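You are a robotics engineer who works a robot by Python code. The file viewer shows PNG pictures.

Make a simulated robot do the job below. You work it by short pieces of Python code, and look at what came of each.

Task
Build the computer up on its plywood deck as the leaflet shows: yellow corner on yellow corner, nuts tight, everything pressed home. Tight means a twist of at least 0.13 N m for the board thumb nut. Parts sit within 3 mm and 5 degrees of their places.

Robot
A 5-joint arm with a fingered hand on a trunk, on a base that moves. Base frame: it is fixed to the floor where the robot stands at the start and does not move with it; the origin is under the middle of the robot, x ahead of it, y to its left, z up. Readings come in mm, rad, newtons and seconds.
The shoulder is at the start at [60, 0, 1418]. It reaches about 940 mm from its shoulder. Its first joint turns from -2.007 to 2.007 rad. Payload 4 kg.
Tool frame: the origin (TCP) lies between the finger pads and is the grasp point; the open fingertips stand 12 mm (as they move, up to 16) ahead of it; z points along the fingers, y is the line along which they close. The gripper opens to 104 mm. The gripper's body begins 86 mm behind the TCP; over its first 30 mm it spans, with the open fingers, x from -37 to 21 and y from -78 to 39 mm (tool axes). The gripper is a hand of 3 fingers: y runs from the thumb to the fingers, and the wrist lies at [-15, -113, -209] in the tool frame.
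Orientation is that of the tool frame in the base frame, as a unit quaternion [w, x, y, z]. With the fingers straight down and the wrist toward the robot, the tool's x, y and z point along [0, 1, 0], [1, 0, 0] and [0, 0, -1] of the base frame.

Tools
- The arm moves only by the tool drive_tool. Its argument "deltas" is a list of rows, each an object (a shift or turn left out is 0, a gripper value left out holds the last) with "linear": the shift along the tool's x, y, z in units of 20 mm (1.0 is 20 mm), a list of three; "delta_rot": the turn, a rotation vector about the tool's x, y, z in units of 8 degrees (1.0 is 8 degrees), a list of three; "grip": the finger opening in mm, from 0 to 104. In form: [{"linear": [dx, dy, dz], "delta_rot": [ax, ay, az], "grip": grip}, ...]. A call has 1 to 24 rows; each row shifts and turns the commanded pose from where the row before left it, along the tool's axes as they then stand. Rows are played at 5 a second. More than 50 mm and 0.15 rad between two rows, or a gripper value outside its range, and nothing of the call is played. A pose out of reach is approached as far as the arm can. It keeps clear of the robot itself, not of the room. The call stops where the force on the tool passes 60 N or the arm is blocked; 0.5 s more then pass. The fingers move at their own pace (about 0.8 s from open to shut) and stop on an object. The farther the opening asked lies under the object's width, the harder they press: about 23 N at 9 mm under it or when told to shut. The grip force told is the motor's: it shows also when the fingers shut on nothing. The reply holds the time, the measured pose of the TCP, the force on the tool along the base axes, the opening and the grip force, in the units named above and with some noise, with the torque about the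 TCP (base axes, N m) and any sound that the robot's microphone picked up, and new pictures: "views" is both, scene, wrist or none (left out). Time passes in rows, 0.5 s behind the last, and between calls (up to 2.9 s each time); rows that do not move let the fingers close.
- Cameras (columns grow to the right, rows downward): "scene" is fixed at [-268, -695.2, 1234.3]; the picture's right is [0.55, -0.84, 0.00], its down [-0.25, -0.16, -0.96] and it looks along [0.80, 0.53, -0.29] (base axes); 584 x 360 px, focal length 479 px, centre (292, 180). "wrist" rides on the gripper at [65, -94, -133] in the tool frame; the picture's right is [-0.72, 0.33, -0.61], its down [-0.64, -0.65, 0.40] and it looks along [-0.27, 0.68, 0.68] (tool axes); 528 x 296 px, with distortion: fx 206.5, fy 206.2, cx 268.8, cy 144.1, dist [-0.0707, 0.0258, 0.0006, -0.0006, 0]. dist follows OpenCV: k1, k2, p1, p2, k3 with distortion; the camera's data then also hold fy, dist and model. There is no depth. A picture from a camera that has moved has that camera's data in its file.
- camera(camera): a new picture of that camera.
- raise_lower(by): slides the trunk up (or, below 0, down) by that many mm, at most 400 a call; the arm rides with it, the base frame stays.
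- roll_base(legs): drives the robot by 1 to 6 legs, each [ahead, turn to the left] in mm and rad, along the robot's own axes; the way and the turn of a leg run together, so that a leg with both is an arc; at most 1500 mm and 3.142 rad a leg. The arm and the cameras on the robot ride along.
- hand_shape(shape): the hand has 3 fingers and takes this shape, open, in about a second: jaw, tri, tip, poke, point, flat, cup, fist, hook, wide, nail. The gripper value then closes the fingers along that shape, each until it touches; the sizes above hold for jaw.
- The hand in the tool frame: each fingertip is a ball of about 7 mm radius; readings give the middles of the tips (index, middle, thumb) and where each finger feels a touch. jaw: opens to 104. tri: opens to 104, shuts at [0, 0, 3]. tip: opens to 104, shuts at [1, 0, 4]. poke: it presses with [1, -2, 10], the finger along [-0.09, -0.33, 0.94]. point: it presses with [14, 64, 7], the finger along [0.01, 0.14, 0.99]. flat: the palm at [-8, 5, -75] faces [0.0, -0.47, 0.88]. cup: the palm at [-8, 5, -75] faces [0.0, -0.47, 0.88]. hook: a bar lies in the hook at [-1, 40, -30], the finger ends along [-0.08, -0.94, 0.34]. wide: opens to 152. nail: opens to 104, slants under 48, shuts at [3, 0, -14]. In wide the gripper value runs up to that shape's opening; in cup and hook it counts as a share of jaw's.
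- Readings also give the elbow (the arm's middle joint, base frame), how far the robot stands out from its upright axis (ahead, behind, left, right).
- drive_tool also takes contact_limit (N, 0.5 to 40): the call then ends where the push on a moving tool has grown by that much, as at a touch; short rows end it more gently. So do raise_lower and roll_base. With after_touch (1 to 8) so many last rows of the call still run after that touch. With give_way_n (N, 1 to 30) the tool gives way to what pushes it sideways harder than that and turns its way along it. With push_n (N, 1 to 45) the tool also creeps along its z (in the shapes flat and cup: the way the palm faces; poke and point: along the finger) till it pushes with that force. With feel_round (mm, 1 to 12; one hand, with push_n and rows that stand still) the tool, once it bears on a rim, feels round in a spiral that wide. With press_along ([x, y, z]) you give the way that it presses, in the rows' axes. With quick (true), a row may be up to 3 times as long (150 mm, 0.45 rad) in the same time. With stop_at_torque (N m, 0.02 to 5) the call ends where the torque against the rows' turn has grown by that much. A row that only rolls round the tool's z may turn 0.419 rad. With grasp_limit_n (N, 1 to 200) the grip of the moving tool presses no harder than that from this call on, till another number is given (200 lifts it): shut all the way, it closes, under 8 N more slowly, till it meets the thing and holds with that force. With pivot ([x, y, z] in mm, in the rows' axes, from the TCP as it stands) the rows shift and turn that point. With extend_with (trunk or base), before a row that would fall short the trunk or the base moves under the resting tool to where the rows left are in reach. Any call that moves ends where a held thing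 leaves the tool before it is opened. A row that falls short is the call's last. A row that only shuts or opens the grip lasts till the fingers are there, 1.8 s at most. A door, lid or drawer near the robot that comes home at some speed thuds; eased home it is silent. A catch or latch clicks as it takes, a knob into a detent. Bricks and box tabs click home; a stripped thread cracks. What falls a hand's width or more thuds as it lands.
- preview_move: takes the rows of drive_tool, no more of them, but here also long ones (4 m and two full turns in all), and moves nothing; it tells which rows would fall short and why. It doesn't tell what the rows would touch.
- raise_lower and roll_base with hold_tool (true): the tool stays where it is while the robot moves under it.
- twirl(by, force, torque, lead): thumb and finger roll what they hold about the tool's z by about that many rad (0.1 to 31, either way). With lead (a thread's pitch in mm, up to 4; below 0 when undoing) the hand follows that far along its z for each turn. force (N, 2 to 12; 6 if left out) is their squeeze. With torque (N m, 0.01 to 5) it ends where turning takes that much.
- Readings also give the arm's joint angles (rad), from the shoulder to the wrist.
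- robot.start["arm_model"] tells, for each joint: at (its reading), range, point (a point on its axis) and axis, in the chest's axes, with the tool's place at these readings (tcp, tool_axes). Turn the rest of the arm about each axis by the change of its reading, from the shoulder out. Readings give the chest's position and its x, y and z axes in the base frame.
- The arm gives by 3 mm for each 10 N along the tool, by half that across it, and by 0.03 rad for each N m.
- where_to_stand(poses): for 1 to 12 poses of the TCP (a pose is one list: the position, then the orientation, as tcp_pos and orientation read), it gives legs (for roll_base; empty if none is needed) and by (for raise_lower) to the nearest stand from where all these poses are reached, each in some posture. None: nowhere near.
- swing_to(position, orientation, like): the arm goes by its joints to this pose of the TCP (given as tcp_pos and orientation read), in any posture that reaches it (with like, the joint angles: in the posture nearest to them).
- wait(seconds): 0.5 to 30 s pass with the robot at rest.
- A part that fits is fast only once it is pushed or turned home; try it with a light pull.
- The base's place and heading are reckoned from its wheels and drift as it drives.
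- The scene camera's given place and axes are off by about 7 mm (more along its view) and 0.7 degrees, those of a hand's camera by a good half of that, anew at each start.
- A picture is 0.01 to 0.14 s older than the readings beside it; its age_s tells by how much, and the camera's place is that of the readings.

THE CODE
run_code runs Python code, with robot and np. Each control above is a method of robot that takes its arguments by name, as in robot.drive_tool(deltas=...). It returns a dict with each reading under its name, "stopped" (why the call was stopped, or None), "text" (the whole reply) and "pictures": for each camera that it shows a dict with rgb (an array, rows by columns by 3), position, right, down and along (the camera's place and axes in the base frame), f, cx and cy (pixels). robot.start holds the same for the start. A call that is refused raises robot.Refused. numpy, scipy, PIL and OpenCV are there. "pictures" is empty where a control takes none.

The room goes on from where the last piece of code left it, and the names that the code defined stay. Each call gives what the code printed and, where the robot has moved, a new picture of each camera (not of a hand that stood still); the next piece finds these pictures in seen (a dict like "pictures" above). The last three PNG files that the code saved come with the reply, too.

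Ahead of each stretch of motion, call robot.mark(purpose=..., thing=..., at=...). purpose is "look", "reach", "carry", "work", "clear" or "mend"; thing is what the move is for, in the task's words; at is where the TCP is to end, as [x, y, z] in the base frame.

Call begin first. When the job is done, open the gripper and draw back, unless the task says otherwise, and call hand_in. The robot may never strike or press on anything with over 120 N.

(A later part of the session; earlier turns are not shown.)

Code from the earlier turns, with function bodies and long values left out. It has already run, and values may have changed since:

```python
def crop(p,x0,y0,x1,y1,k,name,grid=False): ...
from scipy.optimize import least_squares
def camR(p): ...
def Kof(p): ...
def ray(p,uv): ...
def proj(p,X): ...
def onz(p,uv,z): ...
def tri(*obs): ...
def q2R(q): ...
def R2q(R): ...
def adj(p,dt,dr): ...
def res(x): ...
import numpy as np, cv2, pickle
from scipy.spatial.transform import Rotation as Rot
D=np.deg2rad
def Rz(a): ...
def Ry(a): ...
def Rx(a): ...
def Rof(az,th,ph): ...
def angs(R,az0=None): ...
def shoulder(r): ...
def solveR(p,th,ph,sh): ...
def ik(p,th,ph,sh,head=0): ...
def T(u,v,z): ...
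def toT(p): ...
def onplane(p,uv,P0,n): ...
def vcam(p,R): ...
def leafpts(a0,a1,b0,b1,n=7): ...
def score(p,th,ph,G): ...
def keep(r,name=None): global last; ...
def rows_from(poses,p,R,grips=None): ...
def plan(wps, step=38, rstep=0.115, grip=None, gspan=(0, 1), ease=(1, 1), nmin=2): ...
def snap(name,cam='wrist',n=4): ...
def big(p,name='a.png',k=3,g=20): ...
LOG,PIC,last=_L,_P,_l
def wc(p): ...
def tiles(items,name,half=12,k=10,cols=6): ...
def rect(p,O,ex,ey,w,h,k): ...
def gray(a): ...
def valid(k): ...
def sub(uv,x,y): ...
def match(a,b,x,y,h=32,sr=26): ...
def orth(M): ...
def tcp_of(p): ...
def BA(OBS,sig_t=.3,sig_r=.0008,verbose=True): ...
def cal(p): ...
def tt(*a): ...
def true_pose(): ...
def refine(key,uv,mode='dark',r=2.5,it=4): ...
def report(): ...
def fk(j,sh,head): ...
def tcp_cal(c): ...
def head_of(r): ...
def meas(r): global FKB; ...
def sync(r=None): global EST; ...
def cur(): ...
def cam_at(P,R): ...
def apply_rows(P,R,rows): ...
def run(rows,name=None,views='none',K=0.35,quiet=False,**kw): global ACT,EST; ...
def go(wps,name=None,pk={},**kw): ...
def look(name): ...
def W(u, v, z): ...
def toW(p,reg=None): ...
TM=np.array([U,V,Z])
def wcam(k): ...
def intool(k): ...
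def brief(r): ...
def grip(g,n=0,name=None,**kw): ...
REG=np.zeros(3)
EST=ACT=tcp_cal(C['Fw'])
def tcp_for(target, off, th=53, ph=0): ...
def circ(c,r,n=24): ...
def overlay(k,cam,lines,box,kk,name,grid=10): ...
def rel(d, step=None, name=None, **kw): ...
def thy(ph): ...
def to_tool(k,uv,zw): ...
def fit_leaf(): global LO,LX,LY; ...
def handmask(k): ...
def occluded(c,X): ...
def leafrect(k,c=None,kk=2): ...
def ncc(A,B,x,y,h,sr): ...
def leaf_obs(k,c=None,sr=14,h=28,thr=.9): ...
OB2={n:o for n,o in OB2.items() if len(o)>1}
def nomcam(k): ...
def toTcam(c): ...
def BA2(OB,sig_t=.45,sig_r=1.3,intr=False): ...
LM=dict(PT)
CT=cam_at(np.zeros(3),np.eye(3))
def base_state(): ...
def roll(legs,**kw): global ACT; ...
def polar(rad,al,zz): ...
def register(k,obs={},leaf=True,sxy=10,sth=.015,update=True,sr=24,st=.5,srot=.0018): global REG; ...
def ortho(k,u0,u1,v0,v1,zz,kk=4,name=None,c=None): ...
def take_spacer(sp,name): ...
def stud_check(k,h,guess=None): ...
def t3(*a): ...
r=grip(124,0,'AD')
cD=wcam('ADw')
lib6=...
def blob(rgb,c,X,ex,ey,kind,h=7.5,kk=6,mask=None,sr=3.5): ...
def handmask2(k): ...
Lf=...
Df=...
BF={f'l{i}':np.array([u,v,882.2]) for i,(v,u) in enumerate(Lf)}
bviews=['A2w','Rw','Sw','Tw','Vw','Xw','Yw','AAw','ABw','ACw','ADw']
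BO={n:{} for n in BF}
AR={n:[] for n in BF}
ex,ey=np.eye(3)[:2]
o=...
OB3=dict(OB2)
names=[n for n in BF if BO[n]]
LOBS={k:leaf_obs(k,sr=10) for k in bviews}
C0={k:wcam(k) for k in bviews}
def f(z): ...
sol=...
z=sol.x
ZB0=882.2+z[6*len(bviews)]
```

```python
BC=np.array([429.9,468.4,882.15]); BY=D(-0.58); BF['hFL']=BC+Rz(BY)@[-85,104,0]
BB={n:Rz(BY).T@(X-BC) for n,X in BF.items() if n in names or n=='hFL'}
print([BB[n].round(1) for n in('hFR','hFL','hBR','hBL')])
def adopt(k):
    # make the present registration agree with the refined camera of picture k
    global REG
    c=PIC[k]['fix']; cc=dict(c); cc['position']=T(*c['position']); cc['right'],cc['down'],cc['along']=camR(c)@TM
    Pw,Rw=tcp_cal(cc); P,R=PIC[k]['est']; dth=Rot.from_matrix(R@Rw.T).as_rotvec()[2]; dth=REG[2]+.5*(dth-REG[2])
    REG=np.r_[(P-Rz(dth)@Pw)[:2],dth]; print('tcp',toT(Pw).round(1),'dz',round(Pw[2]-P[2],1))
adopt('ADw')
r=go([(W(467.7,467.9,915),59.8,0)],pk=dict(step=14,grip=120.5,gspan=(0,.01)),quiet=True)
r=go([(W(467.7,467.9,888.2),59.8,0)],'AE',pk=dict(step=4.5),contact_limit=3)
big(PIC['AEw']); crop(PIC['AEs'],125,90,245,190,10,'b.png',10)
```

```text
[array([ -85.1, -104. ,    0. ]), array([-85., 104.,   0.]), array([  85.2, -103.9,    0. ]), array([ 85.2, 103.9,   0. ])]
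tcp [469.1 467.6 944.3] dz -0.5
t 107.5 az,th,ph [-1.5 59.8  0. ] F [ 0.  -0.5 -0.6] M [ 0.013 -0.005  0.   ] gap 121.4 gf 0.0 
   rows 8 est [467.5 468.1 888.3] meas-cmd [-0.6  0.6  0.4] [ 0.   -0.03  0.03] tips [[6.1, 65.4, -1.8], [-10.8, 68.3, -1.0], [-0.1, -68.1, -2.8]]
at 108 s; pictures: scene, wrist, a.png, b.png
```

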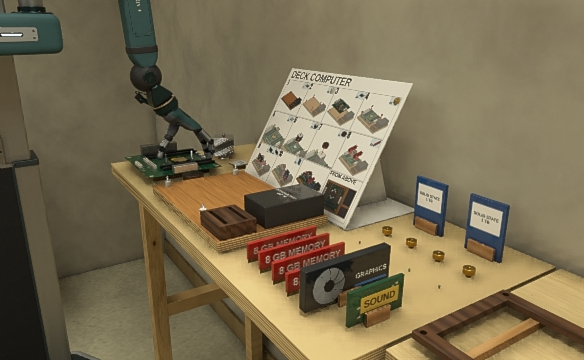

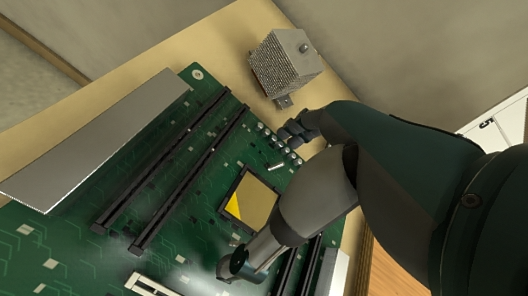

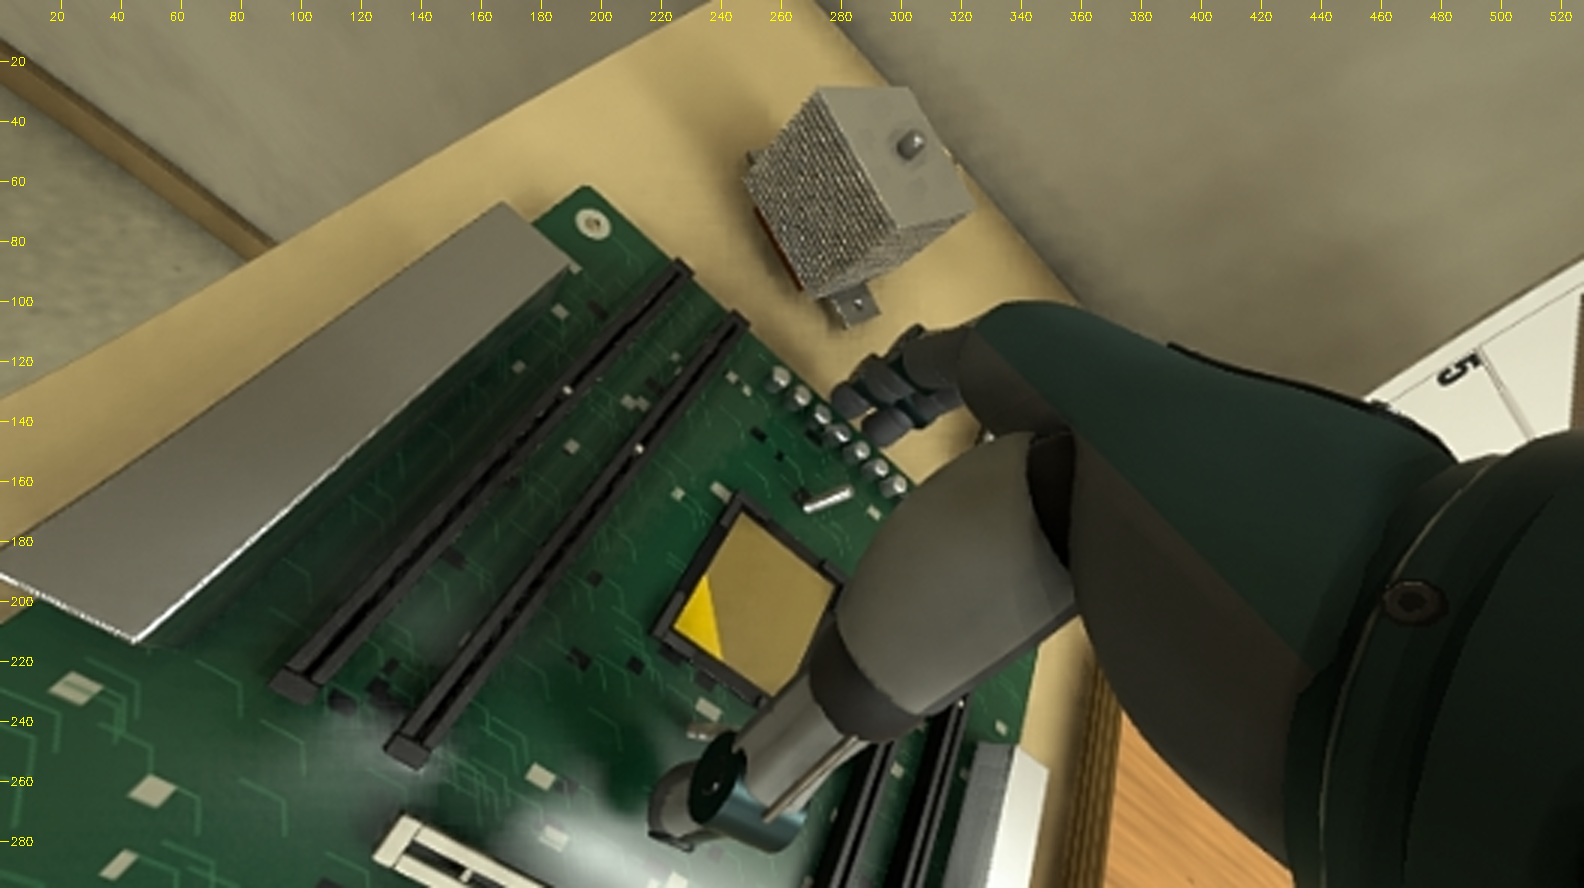

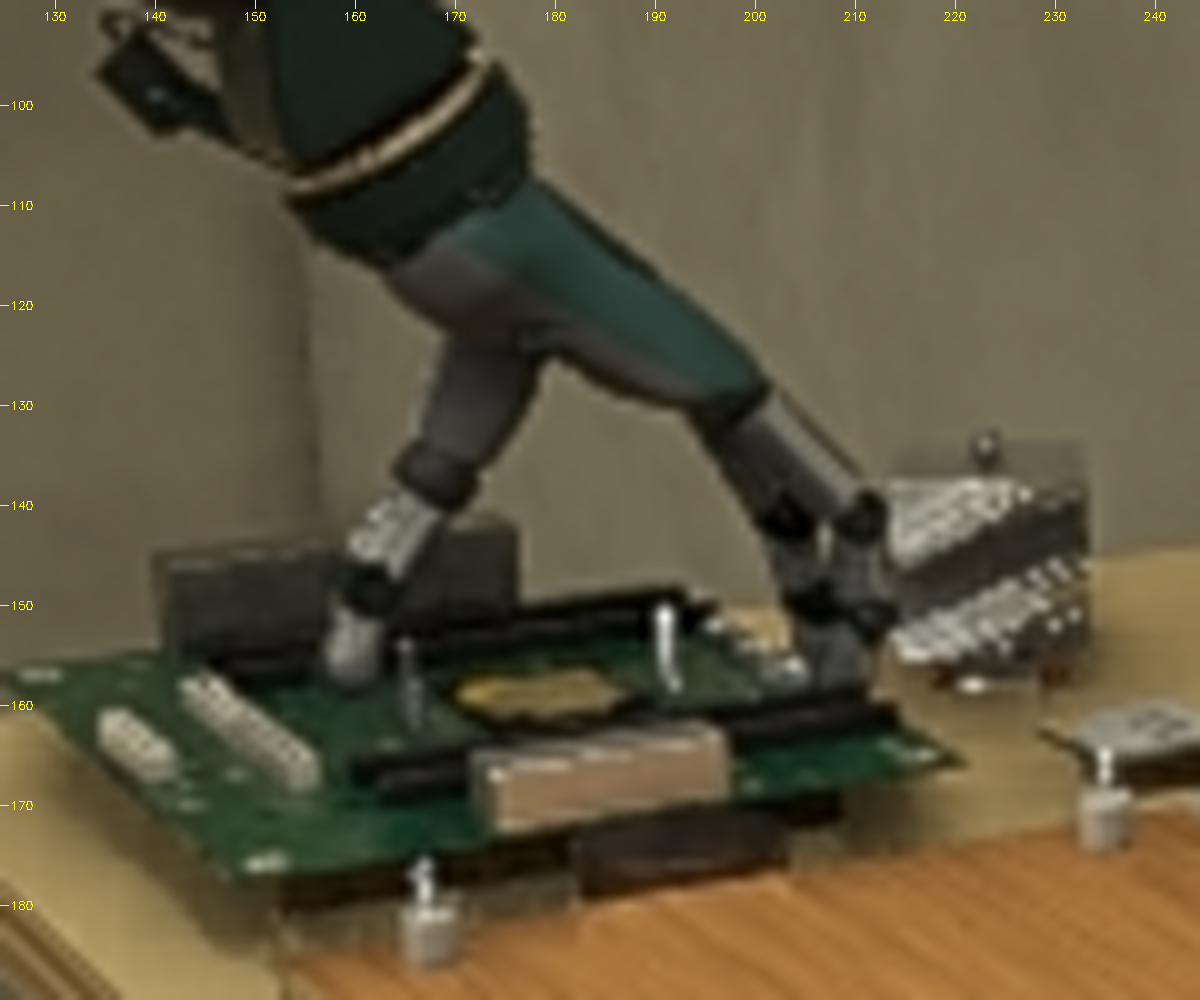

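```python
lib7=r'''
def board_in_tool(k,init,skip=(),sr=3.5,ver=True,extra=None,prior=None):
    # init: (p,R) of the board frame in the tool frame
    p0,R0=init; m=handmask2(k); rgb=PIC[k]['rgb']; p,R=p0,R0
    for it in range(3):
        O=[]
        for n,b in BB.items():
            if n in skip: continue
            X=p+R@b; o=blob(rgb,CT,X,R[:,0],R[:,1],n[0],mask=m,sr=sr if it==0 else 2.2,h=max(7.5,sr+4.5) if it==0 else 7.5)
            if o and (not AR[n] or abs(o[1]/AR[n]-1)<.35): O.append((n,b,o[0]))
        if extra: O+=[(f'x{i}',np.array(b,float),np.array(uv,float)) for i,(b,uv) in enumerate(extra)]
        Bs=np.array([o[1] for o in O]);uv=np.array([o[2] for o in O])
        def f(x):
            Rn=Rot.from_rotvec(x[3:]/1000).as_matrix()@R0; e=((proj(CT,p0+x[:3]+Bs@Rn.T)-uv)/.15).ravel()
            return np.r_[e,x/(prior if prior is not None else np.array([20,20,20,200,200,200]))]
        s_=least_squares(f,np.r_[p-p0,Rot.from_matrix(R@R0.T).as_rotvec()*1000],loss='cauchy' if it else 'soft_l1',f_scale=1.5); x=s_.x
        p=p0+x[:3];R=Rot.from_rotvec(x[3:]/1000).as_matrix()@R0
    e=np.linalg.norm(proj(CT,p+Bs@R.T)-uv,axis=1); sd=np.sqrt(np.diag(np.linalg.inv(s_.jac.T@s_.jac)))
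    if ver: print('board',k,'n',len(O),'good',(e<.4).sum(),'med',np.median(e).round(2),'shift',x[:3].round(2),'turn deg',np.rad2deg(x[3:]/1000).round(2),'sd',sd.round(2))
    PIC[k]['bobs']=O
    return p,R
def w2tool(Xw,Rw,est=None):
    P,R=est or ACT; return R.T@(W(*Xw)-P),R.T@Rz(REG[2])@TM.T@Rw
def tool2w(p,Rb,est=None):
    P,R=est or ACT; return toW(P+R@p),TM@Rz(REG[2]).T@R@Rb
def eul(R): return np.rad2deg(Rot.from_matrix(R).as_rotvec()).round(2)
'''
exec(lib7)
B0=board_in_tool('AEw',w2tool(BC,Rz(BY))); p,Rb=B0
print('pin top',p+Rb@[-14,0,21],'pin 13',p+Rb@[-14,0,13],'edge',p+Rb@[95,6,-1],p+Rb@[95,-11,-1])
print('tips in board',[(Rb.T@(np.array(t)-p)).round(1) for t in last['fingertips']])
```

```text
board AEw n 15 good 15 med 0.09 shift [0.04 0.1  0.24] turn deg [0.   0.07 0.05] sd [0.04 0.05 0.1  1.81 1.57 0.55]
pin top [ -0.887 -52.872  -8.383] pin 13 [ -0.879 -51.926  -0.439] edge [ 6.796 57.86   0.578] [-10.202  58.119   0.565]
tips in board [array([102.8,   5.2,   0.5]), array([105.3, -11.8,  -0.6]), array([-29.8,   1. ,  17.3])]
at 108 s; pictures: none, as the robot has not moved
```

```python
p,R,a=cur(); rows,_=plan([(p+R@[-0.9,1.0,0],59.8,0)],nmin=1)
r=run(rows+[{'grip':113.},{'grip':106.},{},{}],'AF',grasp_limit_n=200)
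B1=board_in_tool('AFw',B0); p,Rb=B1
print('tips in board',[(Rb.T@(np.array(t)-p)).round(1) for t in last['fingertips']])
crop(PIC['AFw'],180,100,340,296,5,'a.png',10); crop(PIC['AFs'],145,130,225,180,14,'b.png',10)
```

```text
t 109.4 az,th,ph [-1.6 59.9  0. ] F [ 1.6 -0.1  4.6] M [-0.003  0.314 -0.04 ] gap 85.8 gf 5.2 
   | mean force: [0.55, -1.1, 2.95]
   | touch: [[6.6, 43.7, 3.0], [-11.7, 41.9, 2.9], [-3.5, -52.6, 9.7]]
   rows 5 est [468.9 467.2 888.9] meas-cmd [1.1 0.1 2.1] [-0.01  0.17  0.07] tips [[6.0, 48.7, 4.6], [-10.9, 48.1, 4.4], [0.3, -48.5, 4.5]]
board AFw n 1 good 1 med 0.0 shift [ 0.25  2.38 -0.39] turn deg [ 0.02 -0.05 -0.28] sd [ 11.18   5.47  17.2  198.17 197.88 191.37]
tips in board [array([83. ,  4.7, -4. ]), array([ 82.1, -12.2,  -3.7]), array([-13.6,   1. ,   7.6])]
at 109 s; pictures: scene, wrist, a.png, b.png
```

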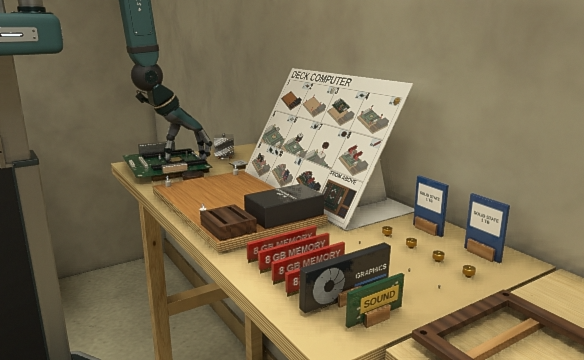

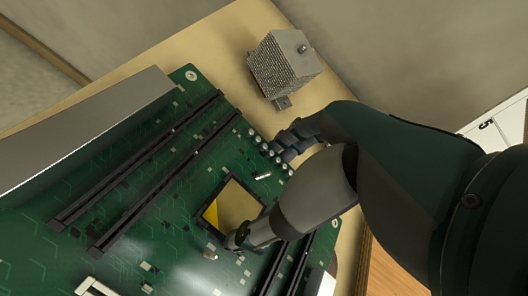

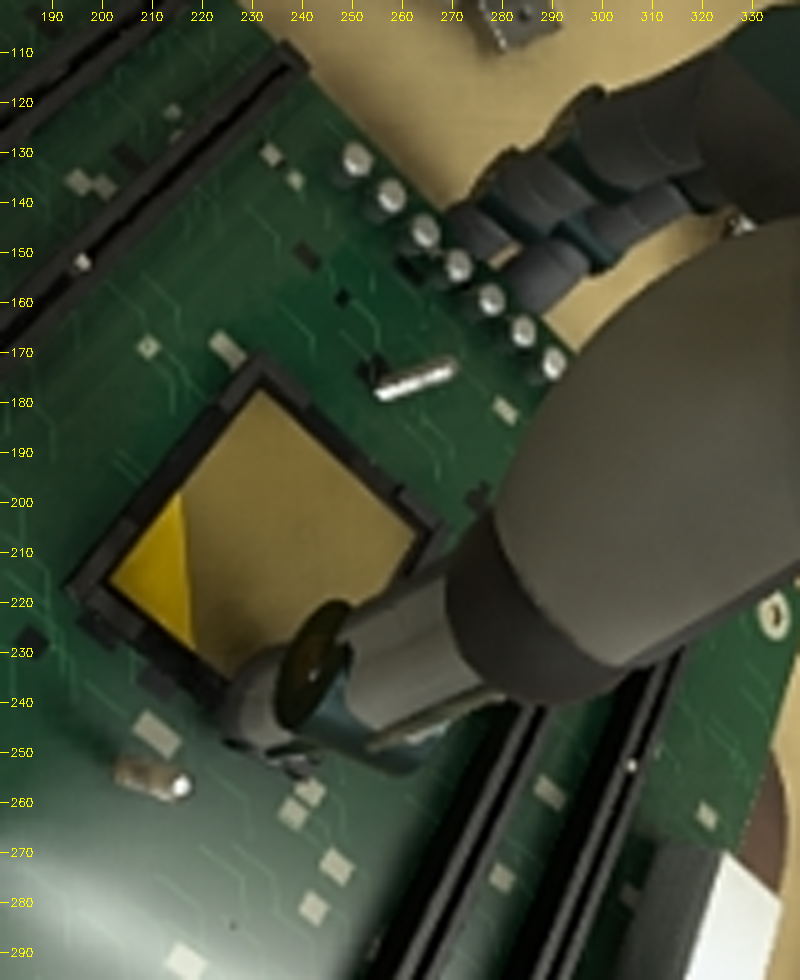

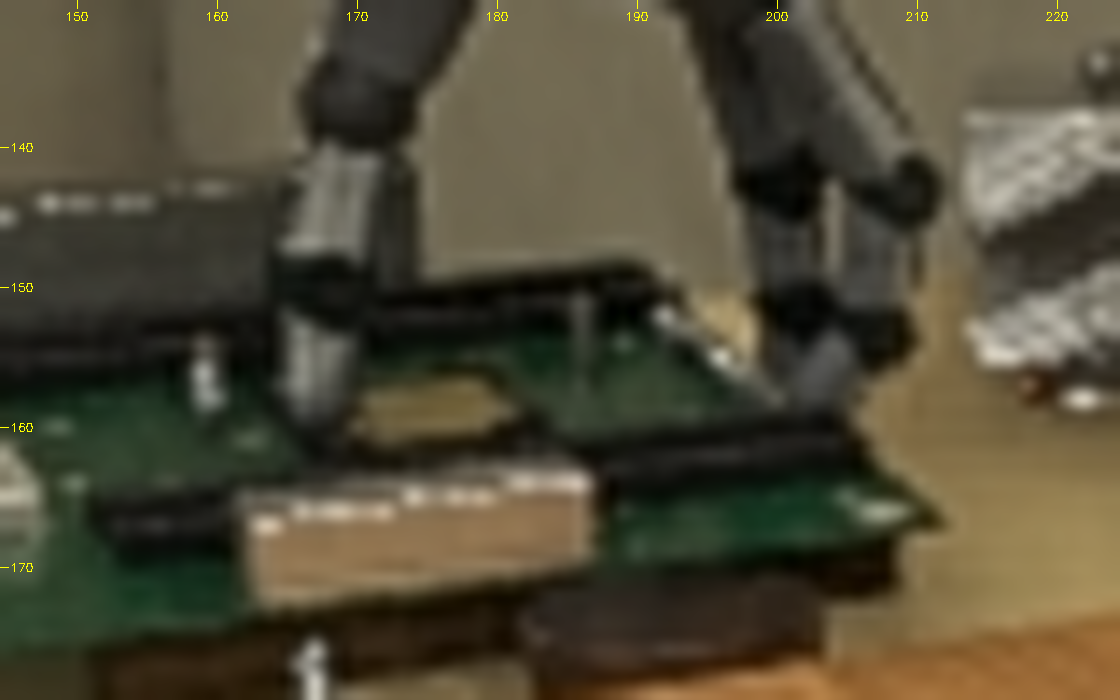

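```python
def board_init(k,pairs,init):
    p0,R0=init; Bs=np.array([BB[n] if isinstance(n,str) else n for n,uv in pairs],float);uv=np.array([u for n,u in pairs],float)
    f=lambda x:np.r_[(proj(CT,p0+x[:3]+Bs@(Rot.from_rotvec(x[3:]/1000).as_matrix()@R0).T)-uv).ravel()/.6,x/[30,30,30,100,100,200]]
    x=least_squares(f,np.zeros(6)).x; print('init res',np.abs(f(x)[:-6]*.6).max().round(2)); return p0+x[:3],Rot.from_rotvec(x[3:]/1000).as_matrix()@R0
B1=board_init('AFw',[('hBL',(190,76.5)),('hBR',(334.5,222.5)),('l6',(209,169)),('l4',(233.7,130.5)),('l19',(247,273)),('l20',(242.5,281))],B0)
B1=board_in_tool('AFw',B1); p,Rb=B1; Xw,Rw=tool2w(*B1); print(Xw,eul(Rw))
print('tips in board',[(Rb.T@(np.array(t)-p)).round(1) for t in last['fingertips']])
print('touch',[(Rb.T@(np.array(t)-p)).round(1) for t in [[6.6, 43.7, 3.0], [-11.7, 41.9, 2.9], [-3.5, -52.6, 9.7]]])
big(PIC['AFw']); crop(PIC['AFs'],110,125,245,190,10,'b.png',10)
```

```text
init res 0.36
board AFw n 16 good 15 med 0.13 shift [-0.2  -0.02  0.24] turn deg [-0.57  0.68 -0.16] sd [0.06 0.06 0.15 3.08 2.19 0.87]
[416.713 479.628 881.292] [ 0.18  0.07 -6.34]
tips in board [array([100.3,   3.4,  -2.6]), array([101.2, -13.5,  -2.3]), array([  4.6, -10.3,   9. ])]
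touch [array([95.5,  3.6, -0.4]), array([ 95.3, -14.8,  -0. ]), array([  0.3, -14.5,   4.3])]
at 109 s; pictures: a.png, b.png
```

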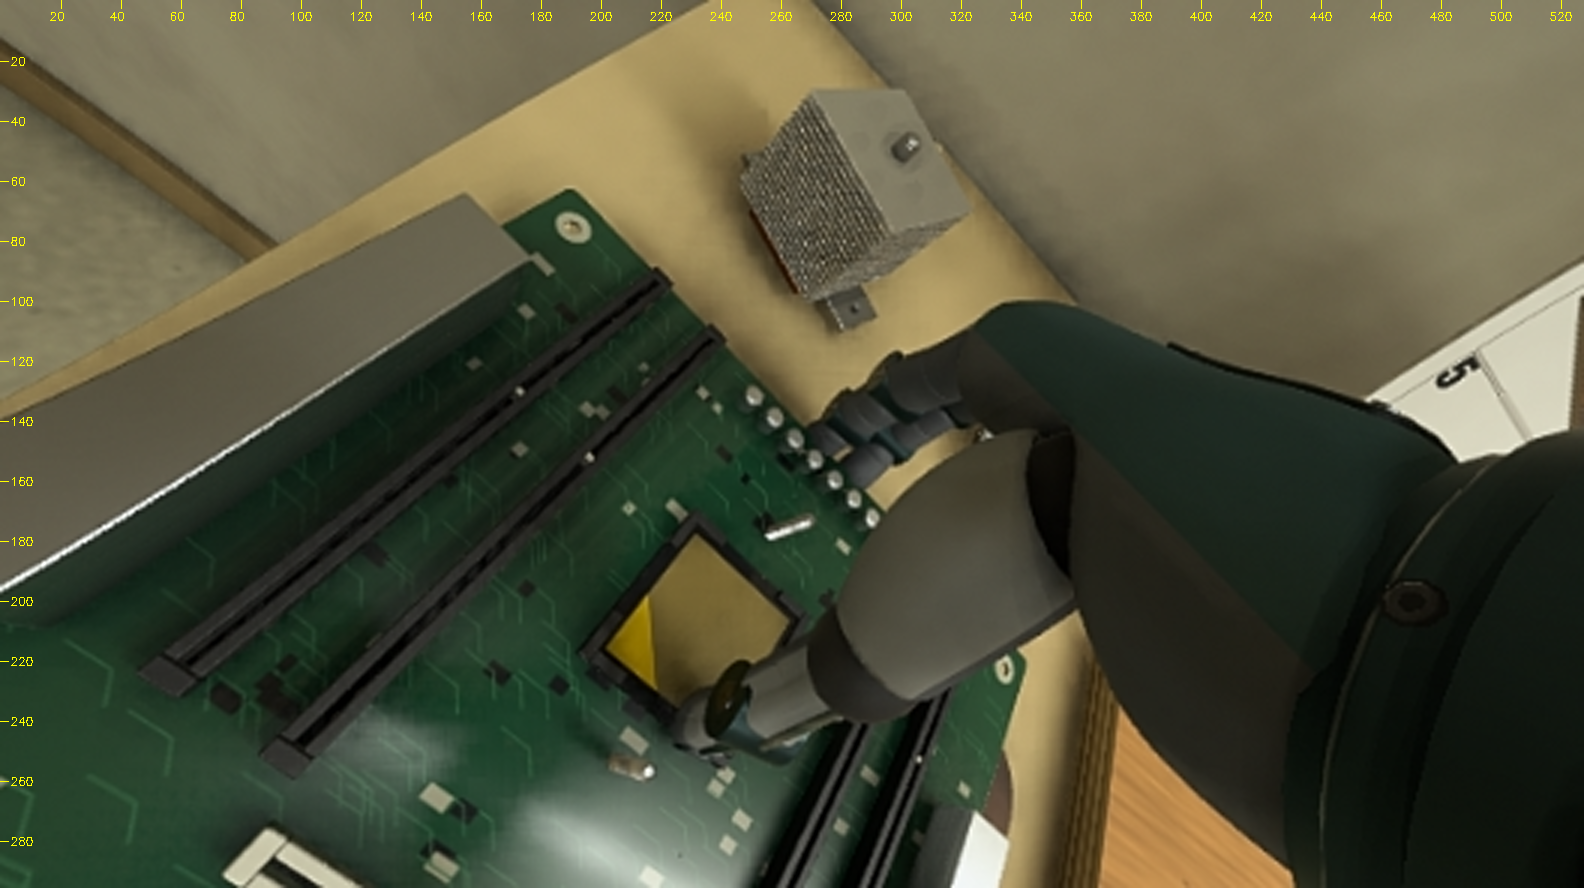

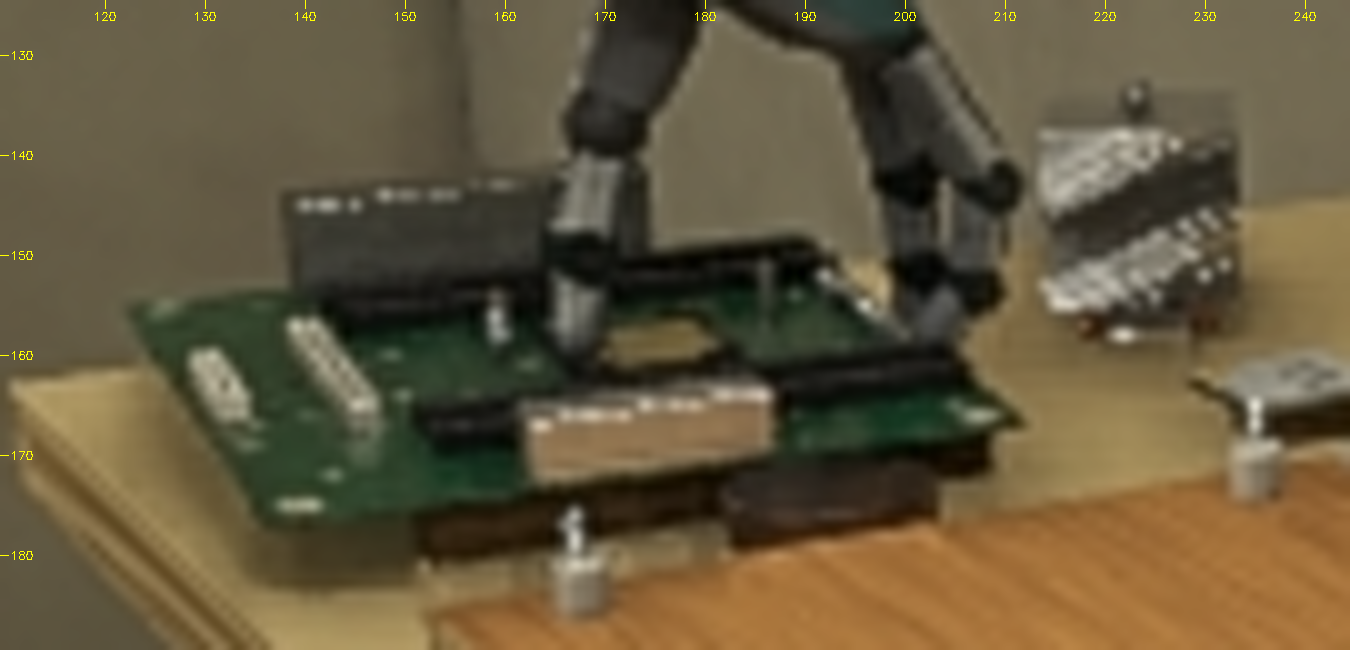

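```python
robot.mark(purpose='clear',thing='board',at=list(W(440,470,990)))
p,R,a=cur()
rows,_=plan([(p+[0,0,2.],59.8,0)],nmin=1); rows[0]['grip']=108.
r=run([{'grip':100.}]+rows+[{}])
c0=wcam('0w'); print('bin',[onz(c0,uv,0).round(0) for uv in [(20,119),(35,131),(55,134),(69,131)]],onz(wcam('0s'),(10,333),0),onz(wcam('0s'),(40,316),0))
print('leg',onz(c0,(106.5,289),0),onz(c0,(108,279),0),onz(c0,(184,279),0),onz(c0,(184,271),0), onz(wcam('Aw'),(116,259),0),onz(wcam('Aw'),(115,250),0),onz(wcam('Aw'),(186,238),0))
```

```text
t 111.2 az,th,ph [-1.6 59.8 -0.1] F [-0.2 -0.4 -0.4] M [-0.021  0.024  0.   ] gap 107.9 gf 0.1 
   rows 3 est [468.6 467.2 890.5] meas-cmd [-0.8  0.1 -1.2] [-0.08 -0.03  0.1 ] tips [[6.0, 60.8, 2.4], [-10.9, 60.4, 3.0], [1.4, -62.9, 0.2]]
bin [array([ -93., 1401.,    0.]), array([ -27., 1342.,    0.]), array([  43., 1357.,    0.]), array([  89., 1411.,    0.])] [ -30.992 1342.22     0.   ] [  90.213 1411.323    0.   ]
leg [368.066 562.861   0.   ] [369.073 598.701   0.   ] [695.365 558.926   0.   ] [700.904 597.065   0.   ] [369.318 563.932   0.   ] [370.42 604.09   0.  ] [700.143 566.525   0.   ]
at 111 s; pictures: scene, wrist
```

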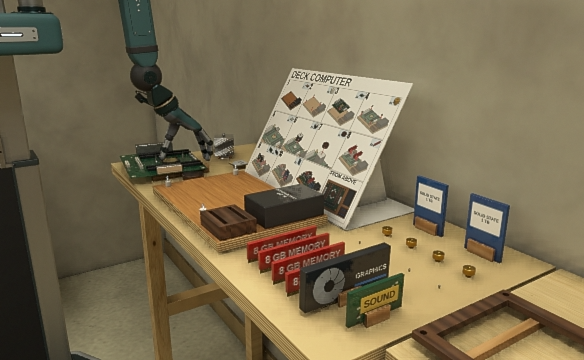

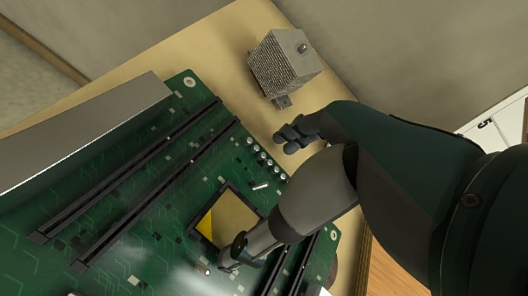

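```python
shW=toW(shoulder(last))
r=go([(W(468.6,467.2,915),59,0),(W(455,440,975),55,0),(polar(440,-30,1000),53,0),(polar(425,-60,1000),53,0),(polar(420,-90,1000),53,0)],pk=dict(step=45,rstep=.14,grip=70,gspan=(.2,.6)))
robot.mark(purpose='reach',thing='board',at=list(W(428,583,893)))
c,H=base_state()
r=roll([[-(880-c[1]),0],[0,D(25)-H]])
look('AG'); big(PIC['AGw'])
```

```text
t 115.6 az,th,ph [-92.2  53.   -0. ] F [-0.1 -0.  -0.1] M [ 0.021 -0.024  0.02 ] gap 71.8 gf 0.1 
   rows 19 est [ -7.3  45.6 999.8] meas-cmd [ 0.1  0.5 -0.7] [-0.1   0.06 -0.04] tips [[6.1, 41.9, 4.3], [-11.5, 41.9, 3.7], [0.1, -42.2, 3.5]]
t 122.5 az,th,ph [22.6 53.  -0.3] F [-0.   0.1  0.4] M [0.018 0.008 0.01 ] gap 71.8 gf 0.0 
   base [-14.4 881.5] H 25.67 shoulder [  39.8  907.3 1358.5] tcp [ 422.3 1082.2  999.6] [550.0, 286.0, 326.0, 326.0]
at 123 s; pictures: scene, wrist, a.png
```

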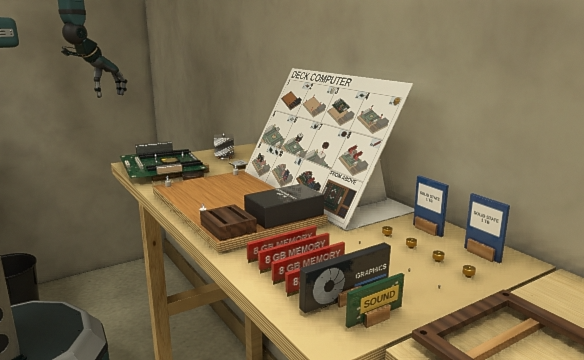

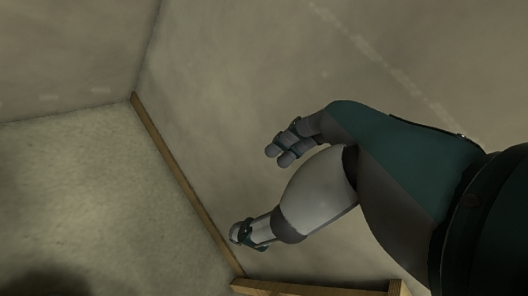

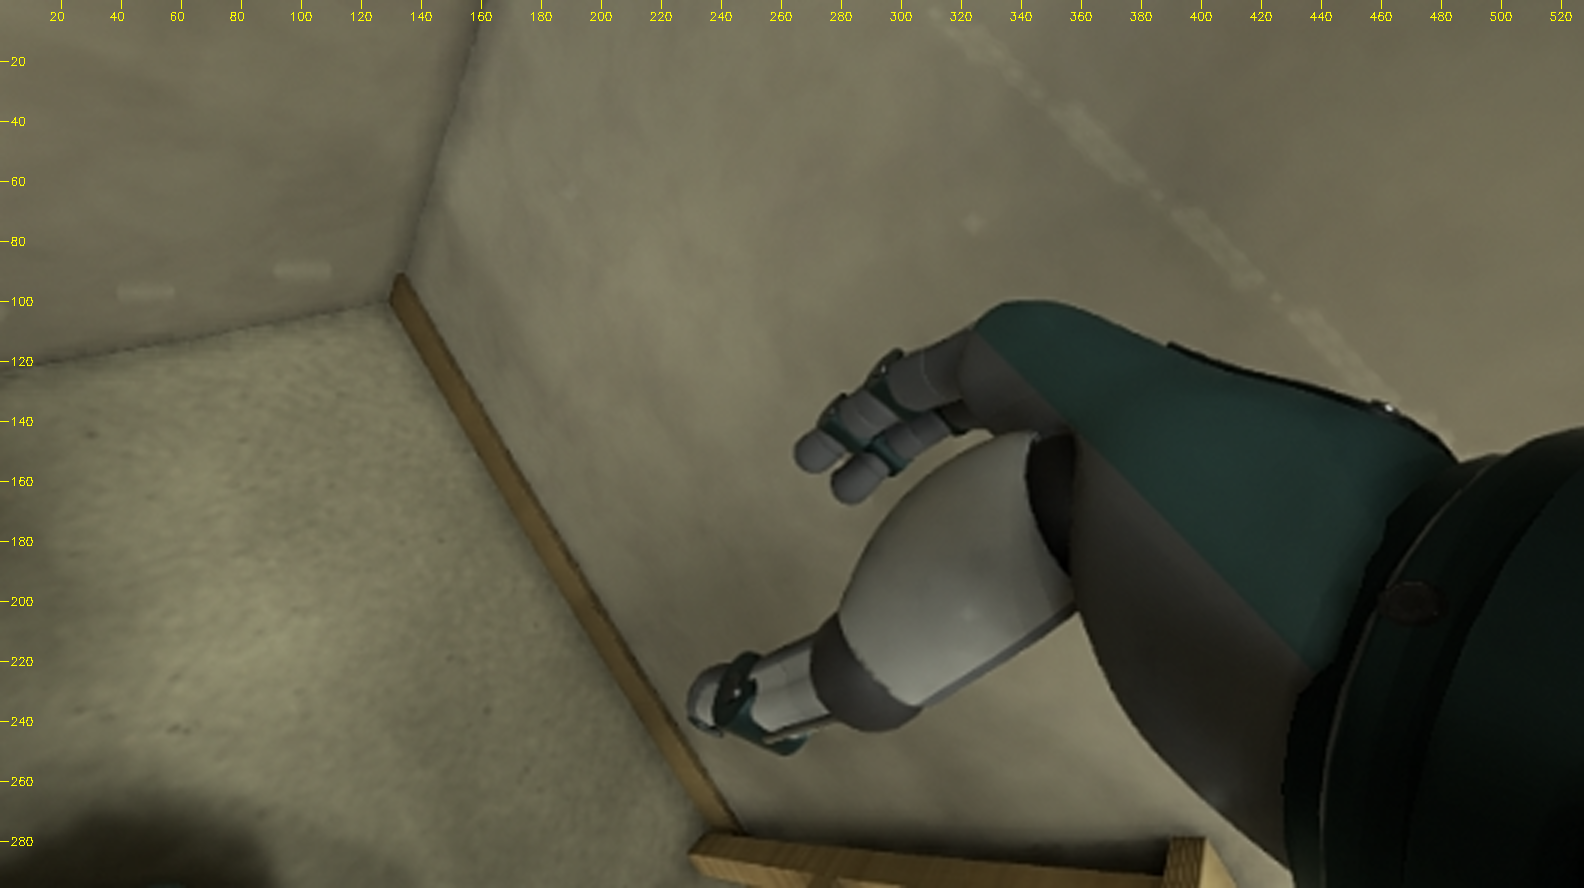

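```python
cg=wcam('AGw'); print('leg',onz(cg,(229.5,283.5),0),onz(cg,(235,277),0),'corner',onz(cg,(129.5,99),0),'table corner',onz(cg,(401,278),859.3))
shW=toW(shoulder(last))
r=go([(polar(410,0,1000),49,0),(polar(405,-30,995),44,0),(polar(400,-62,990),40,0)],'AH',pk=dict(step=45,rstep=.14,grip=50,gspan=(.2,.8)))
big(PIC['AHw'])
```

```text
leg [706.37  608.418   0.   ] [748.626 609.441   0.   ] corner [ 758.683 1746.871    0.   ] table corner [768.939 634.405 859.3  ]
t 126.2 az,th,ph [-64.3  40.   -0.1] F [0.3 0.1 0.3] M [-0.018 -0.008 -0.01 ] gap 49.3 gf 0.1 
   rows 16 est [227.6 553.8 990.1] meas-cmd [ 0.1 -0.8  0.3] [-0.08  0.03 -0.07] tips [[6.4, 32.0, 3.9], [-11.7, 32.0, 3.6], [0.9, -32.9, 3.2]]
at 126 s; pictures: scene, wrist, a.png
```

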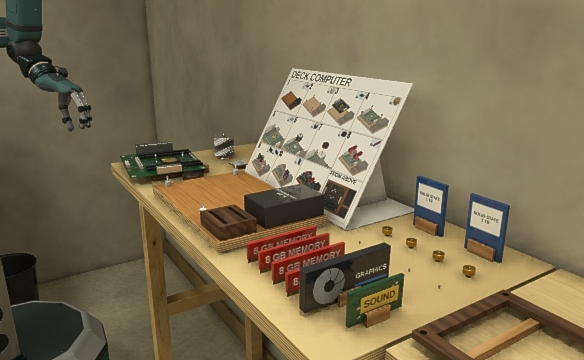

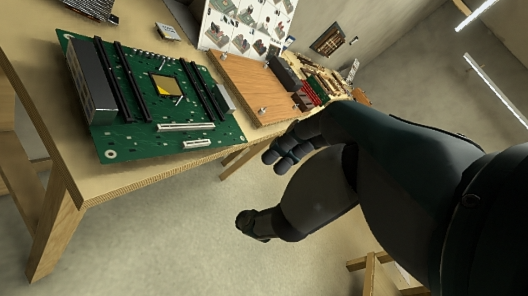

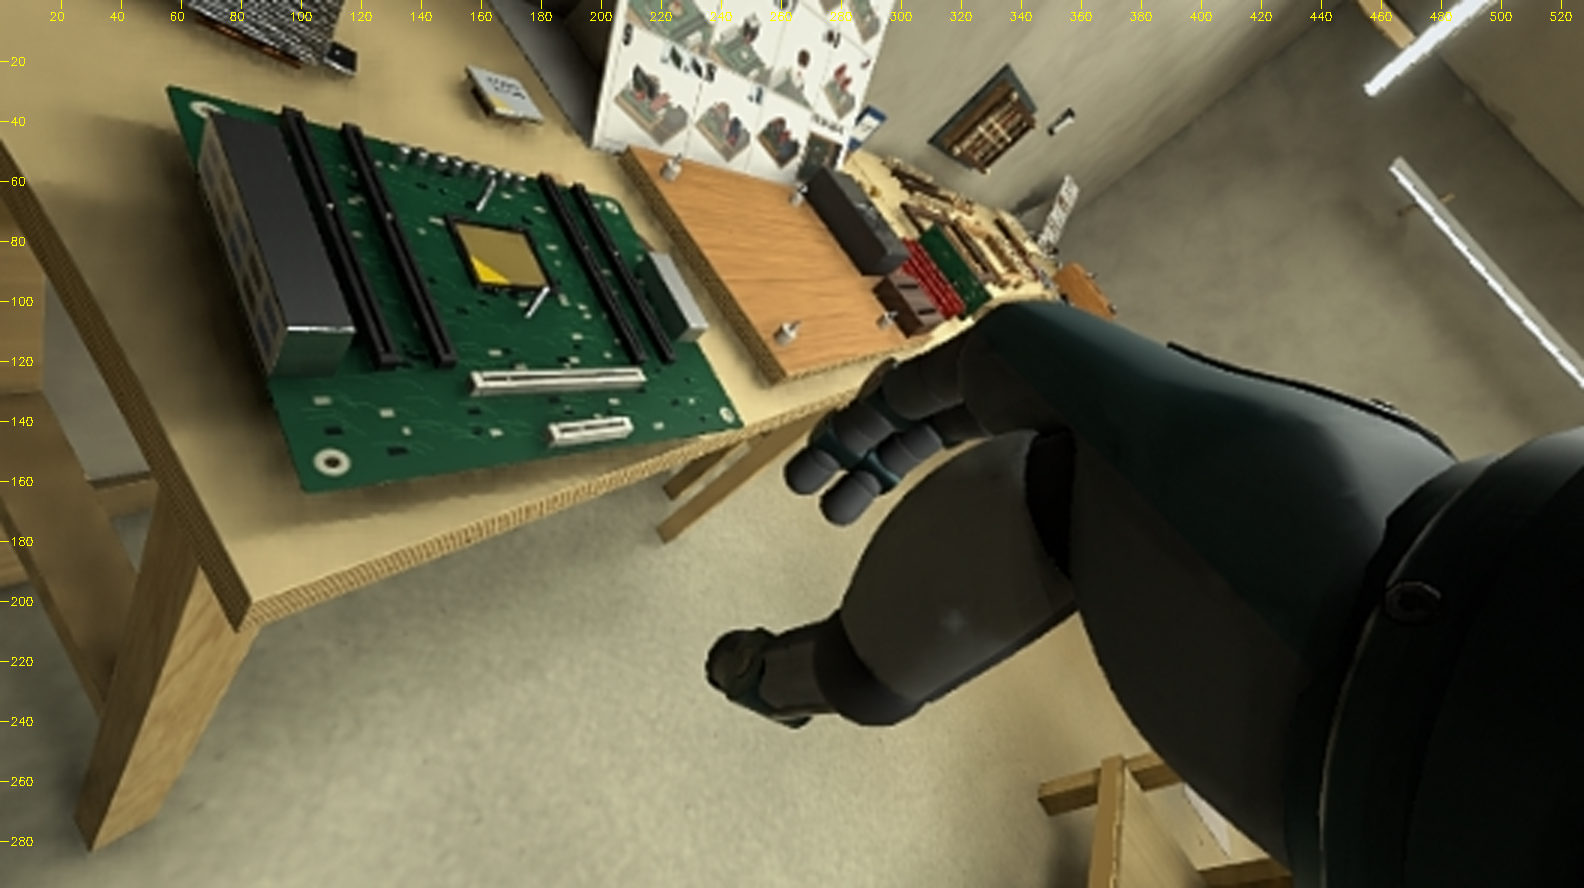

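```python
c=register('AHw',{'sBLt':(225.2,52.5),'sFLt':(265.8,107.5),'tFL':(82.5,199.5),'sFRt':(297.3,104.3)},sxy=12,sth=.02)
Bw=(np.array([416.7,479.6,882.15]),Rz(D(-6.34)))
B2=board_init('AHw',[('hFL',(110,153.3)),('hFR',(241.8,137.7)),('hBR',(203.5,68)),('l11',(106.5,133)),('l12',(128.5,137))],w2tool(*Bw,est=PIC['AHw']['est']))
B2=board_in_tool('AHw',B2)
def tool2w_k(k,p,Rb):
    c=wcam(k); Cw=camR(c); Ct=camR(CT); M=Cw.T@Ct; return c['position']+M@(p-CT['position']),M@Rb
Xw,Rw=tool2w_k('AHw',*B2); print(Xw,eul(Rw)); print(base_state())
print('leg',onz(c,(30.3,283),0),onz(c,(24,265),0),onz(c,(50,273),0))
print([tri((c,a),(wcam('AEw'),b))[0] for a,b in [((160,10),(160,10))]] if 0 else '')
for nm,uv in (('io top FL',(95.7,108.5)),('io top FR',(117.5,109.5))): X=onz(c,uv,909.2); print(nm,Rw.T@(X-Xw))
for nm,uv in (('io bot FL',(90.5,124.5)),('io bot FR',(113,124.5)),('edge',(100.5,163))): X=onz(c,uv,882.15); print(nm,Rw.T@(X-Xw))
crop(PIC['AHw'],50,20,260,170,7,'a.png',10)
```

```text
reg AHw leaf 15 drift [0.7 2.2] 0.71 extra [ 0.12 -0.09 -0.09] [-0.5 -1.9  0.6] rms 0.28 [[0.9, -0.8], [-0.0, -0.4], [-0.0, 0.1], [0.9, -0.5]]
   tcp [222.9 548.7 990.1] shoulder [  39.5  904.1 1358.5] H 24.9
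init res 0.18
board AHw n 29 good 28 med 0.1 shift [-0.31  0.42  1.18] turn deg [ 0.06 -0.35  0.07] sd [0.08 0.18 0.24 1.45 1.22 0.6 ]
[406.375 478.581 882.071] [-0.1   0.02 -7.89]
(array([-15.049, 878.971]), np.float64(0.43461200031222674))
leg [366.817 601.256   0.   ] [430.    597.428   0.   ] [364.491 559.794   0.   ]

io top FL [-48.549 112.974  27.316]
io top FR [-49.064  94.335  27.283]
io bot FL [-48.272 112.35    0.265]
io bot FR [-48.954  92.      0.229]
edge [-94.313 114.859   0.259]
at 126 s; pictures: a.png
```

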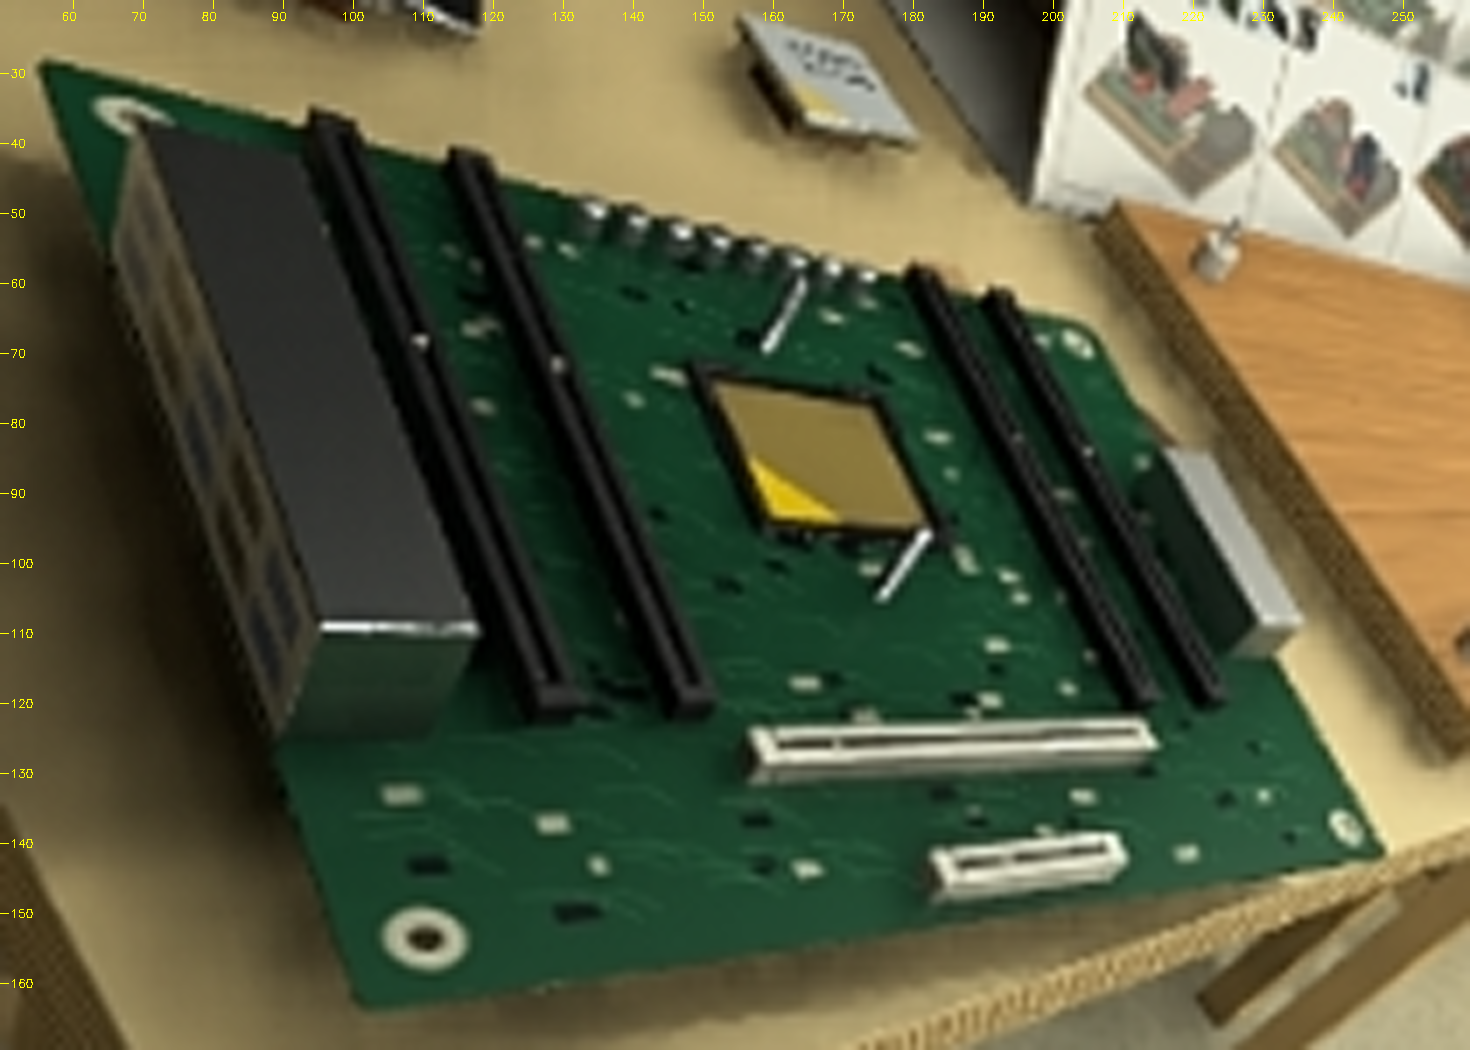

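```python
Bw=(np.array([406.4,478.6,882.15]),Rz(D(-7.9)))
c,H=base_state()
r=roll([[428,-H]])
look('AI'); big(PIC['AIw'])
```

```text
t 128.9 az,th,ph [-90.2  39.8  -0.2] F [-0.4 -0.3  0. ] M [-0.038 -0.038 -0.03 ] gap 49.3 gf 0.1 
   base [396.5 971.3] H -0.15 shoulder [ 456.5  971.  1358.3] tcp [471.5 571.4 990.2] [286.0, 286.0, 326.0, 457.0]
at 129 s; pictures: scene, wrist, a.png
```

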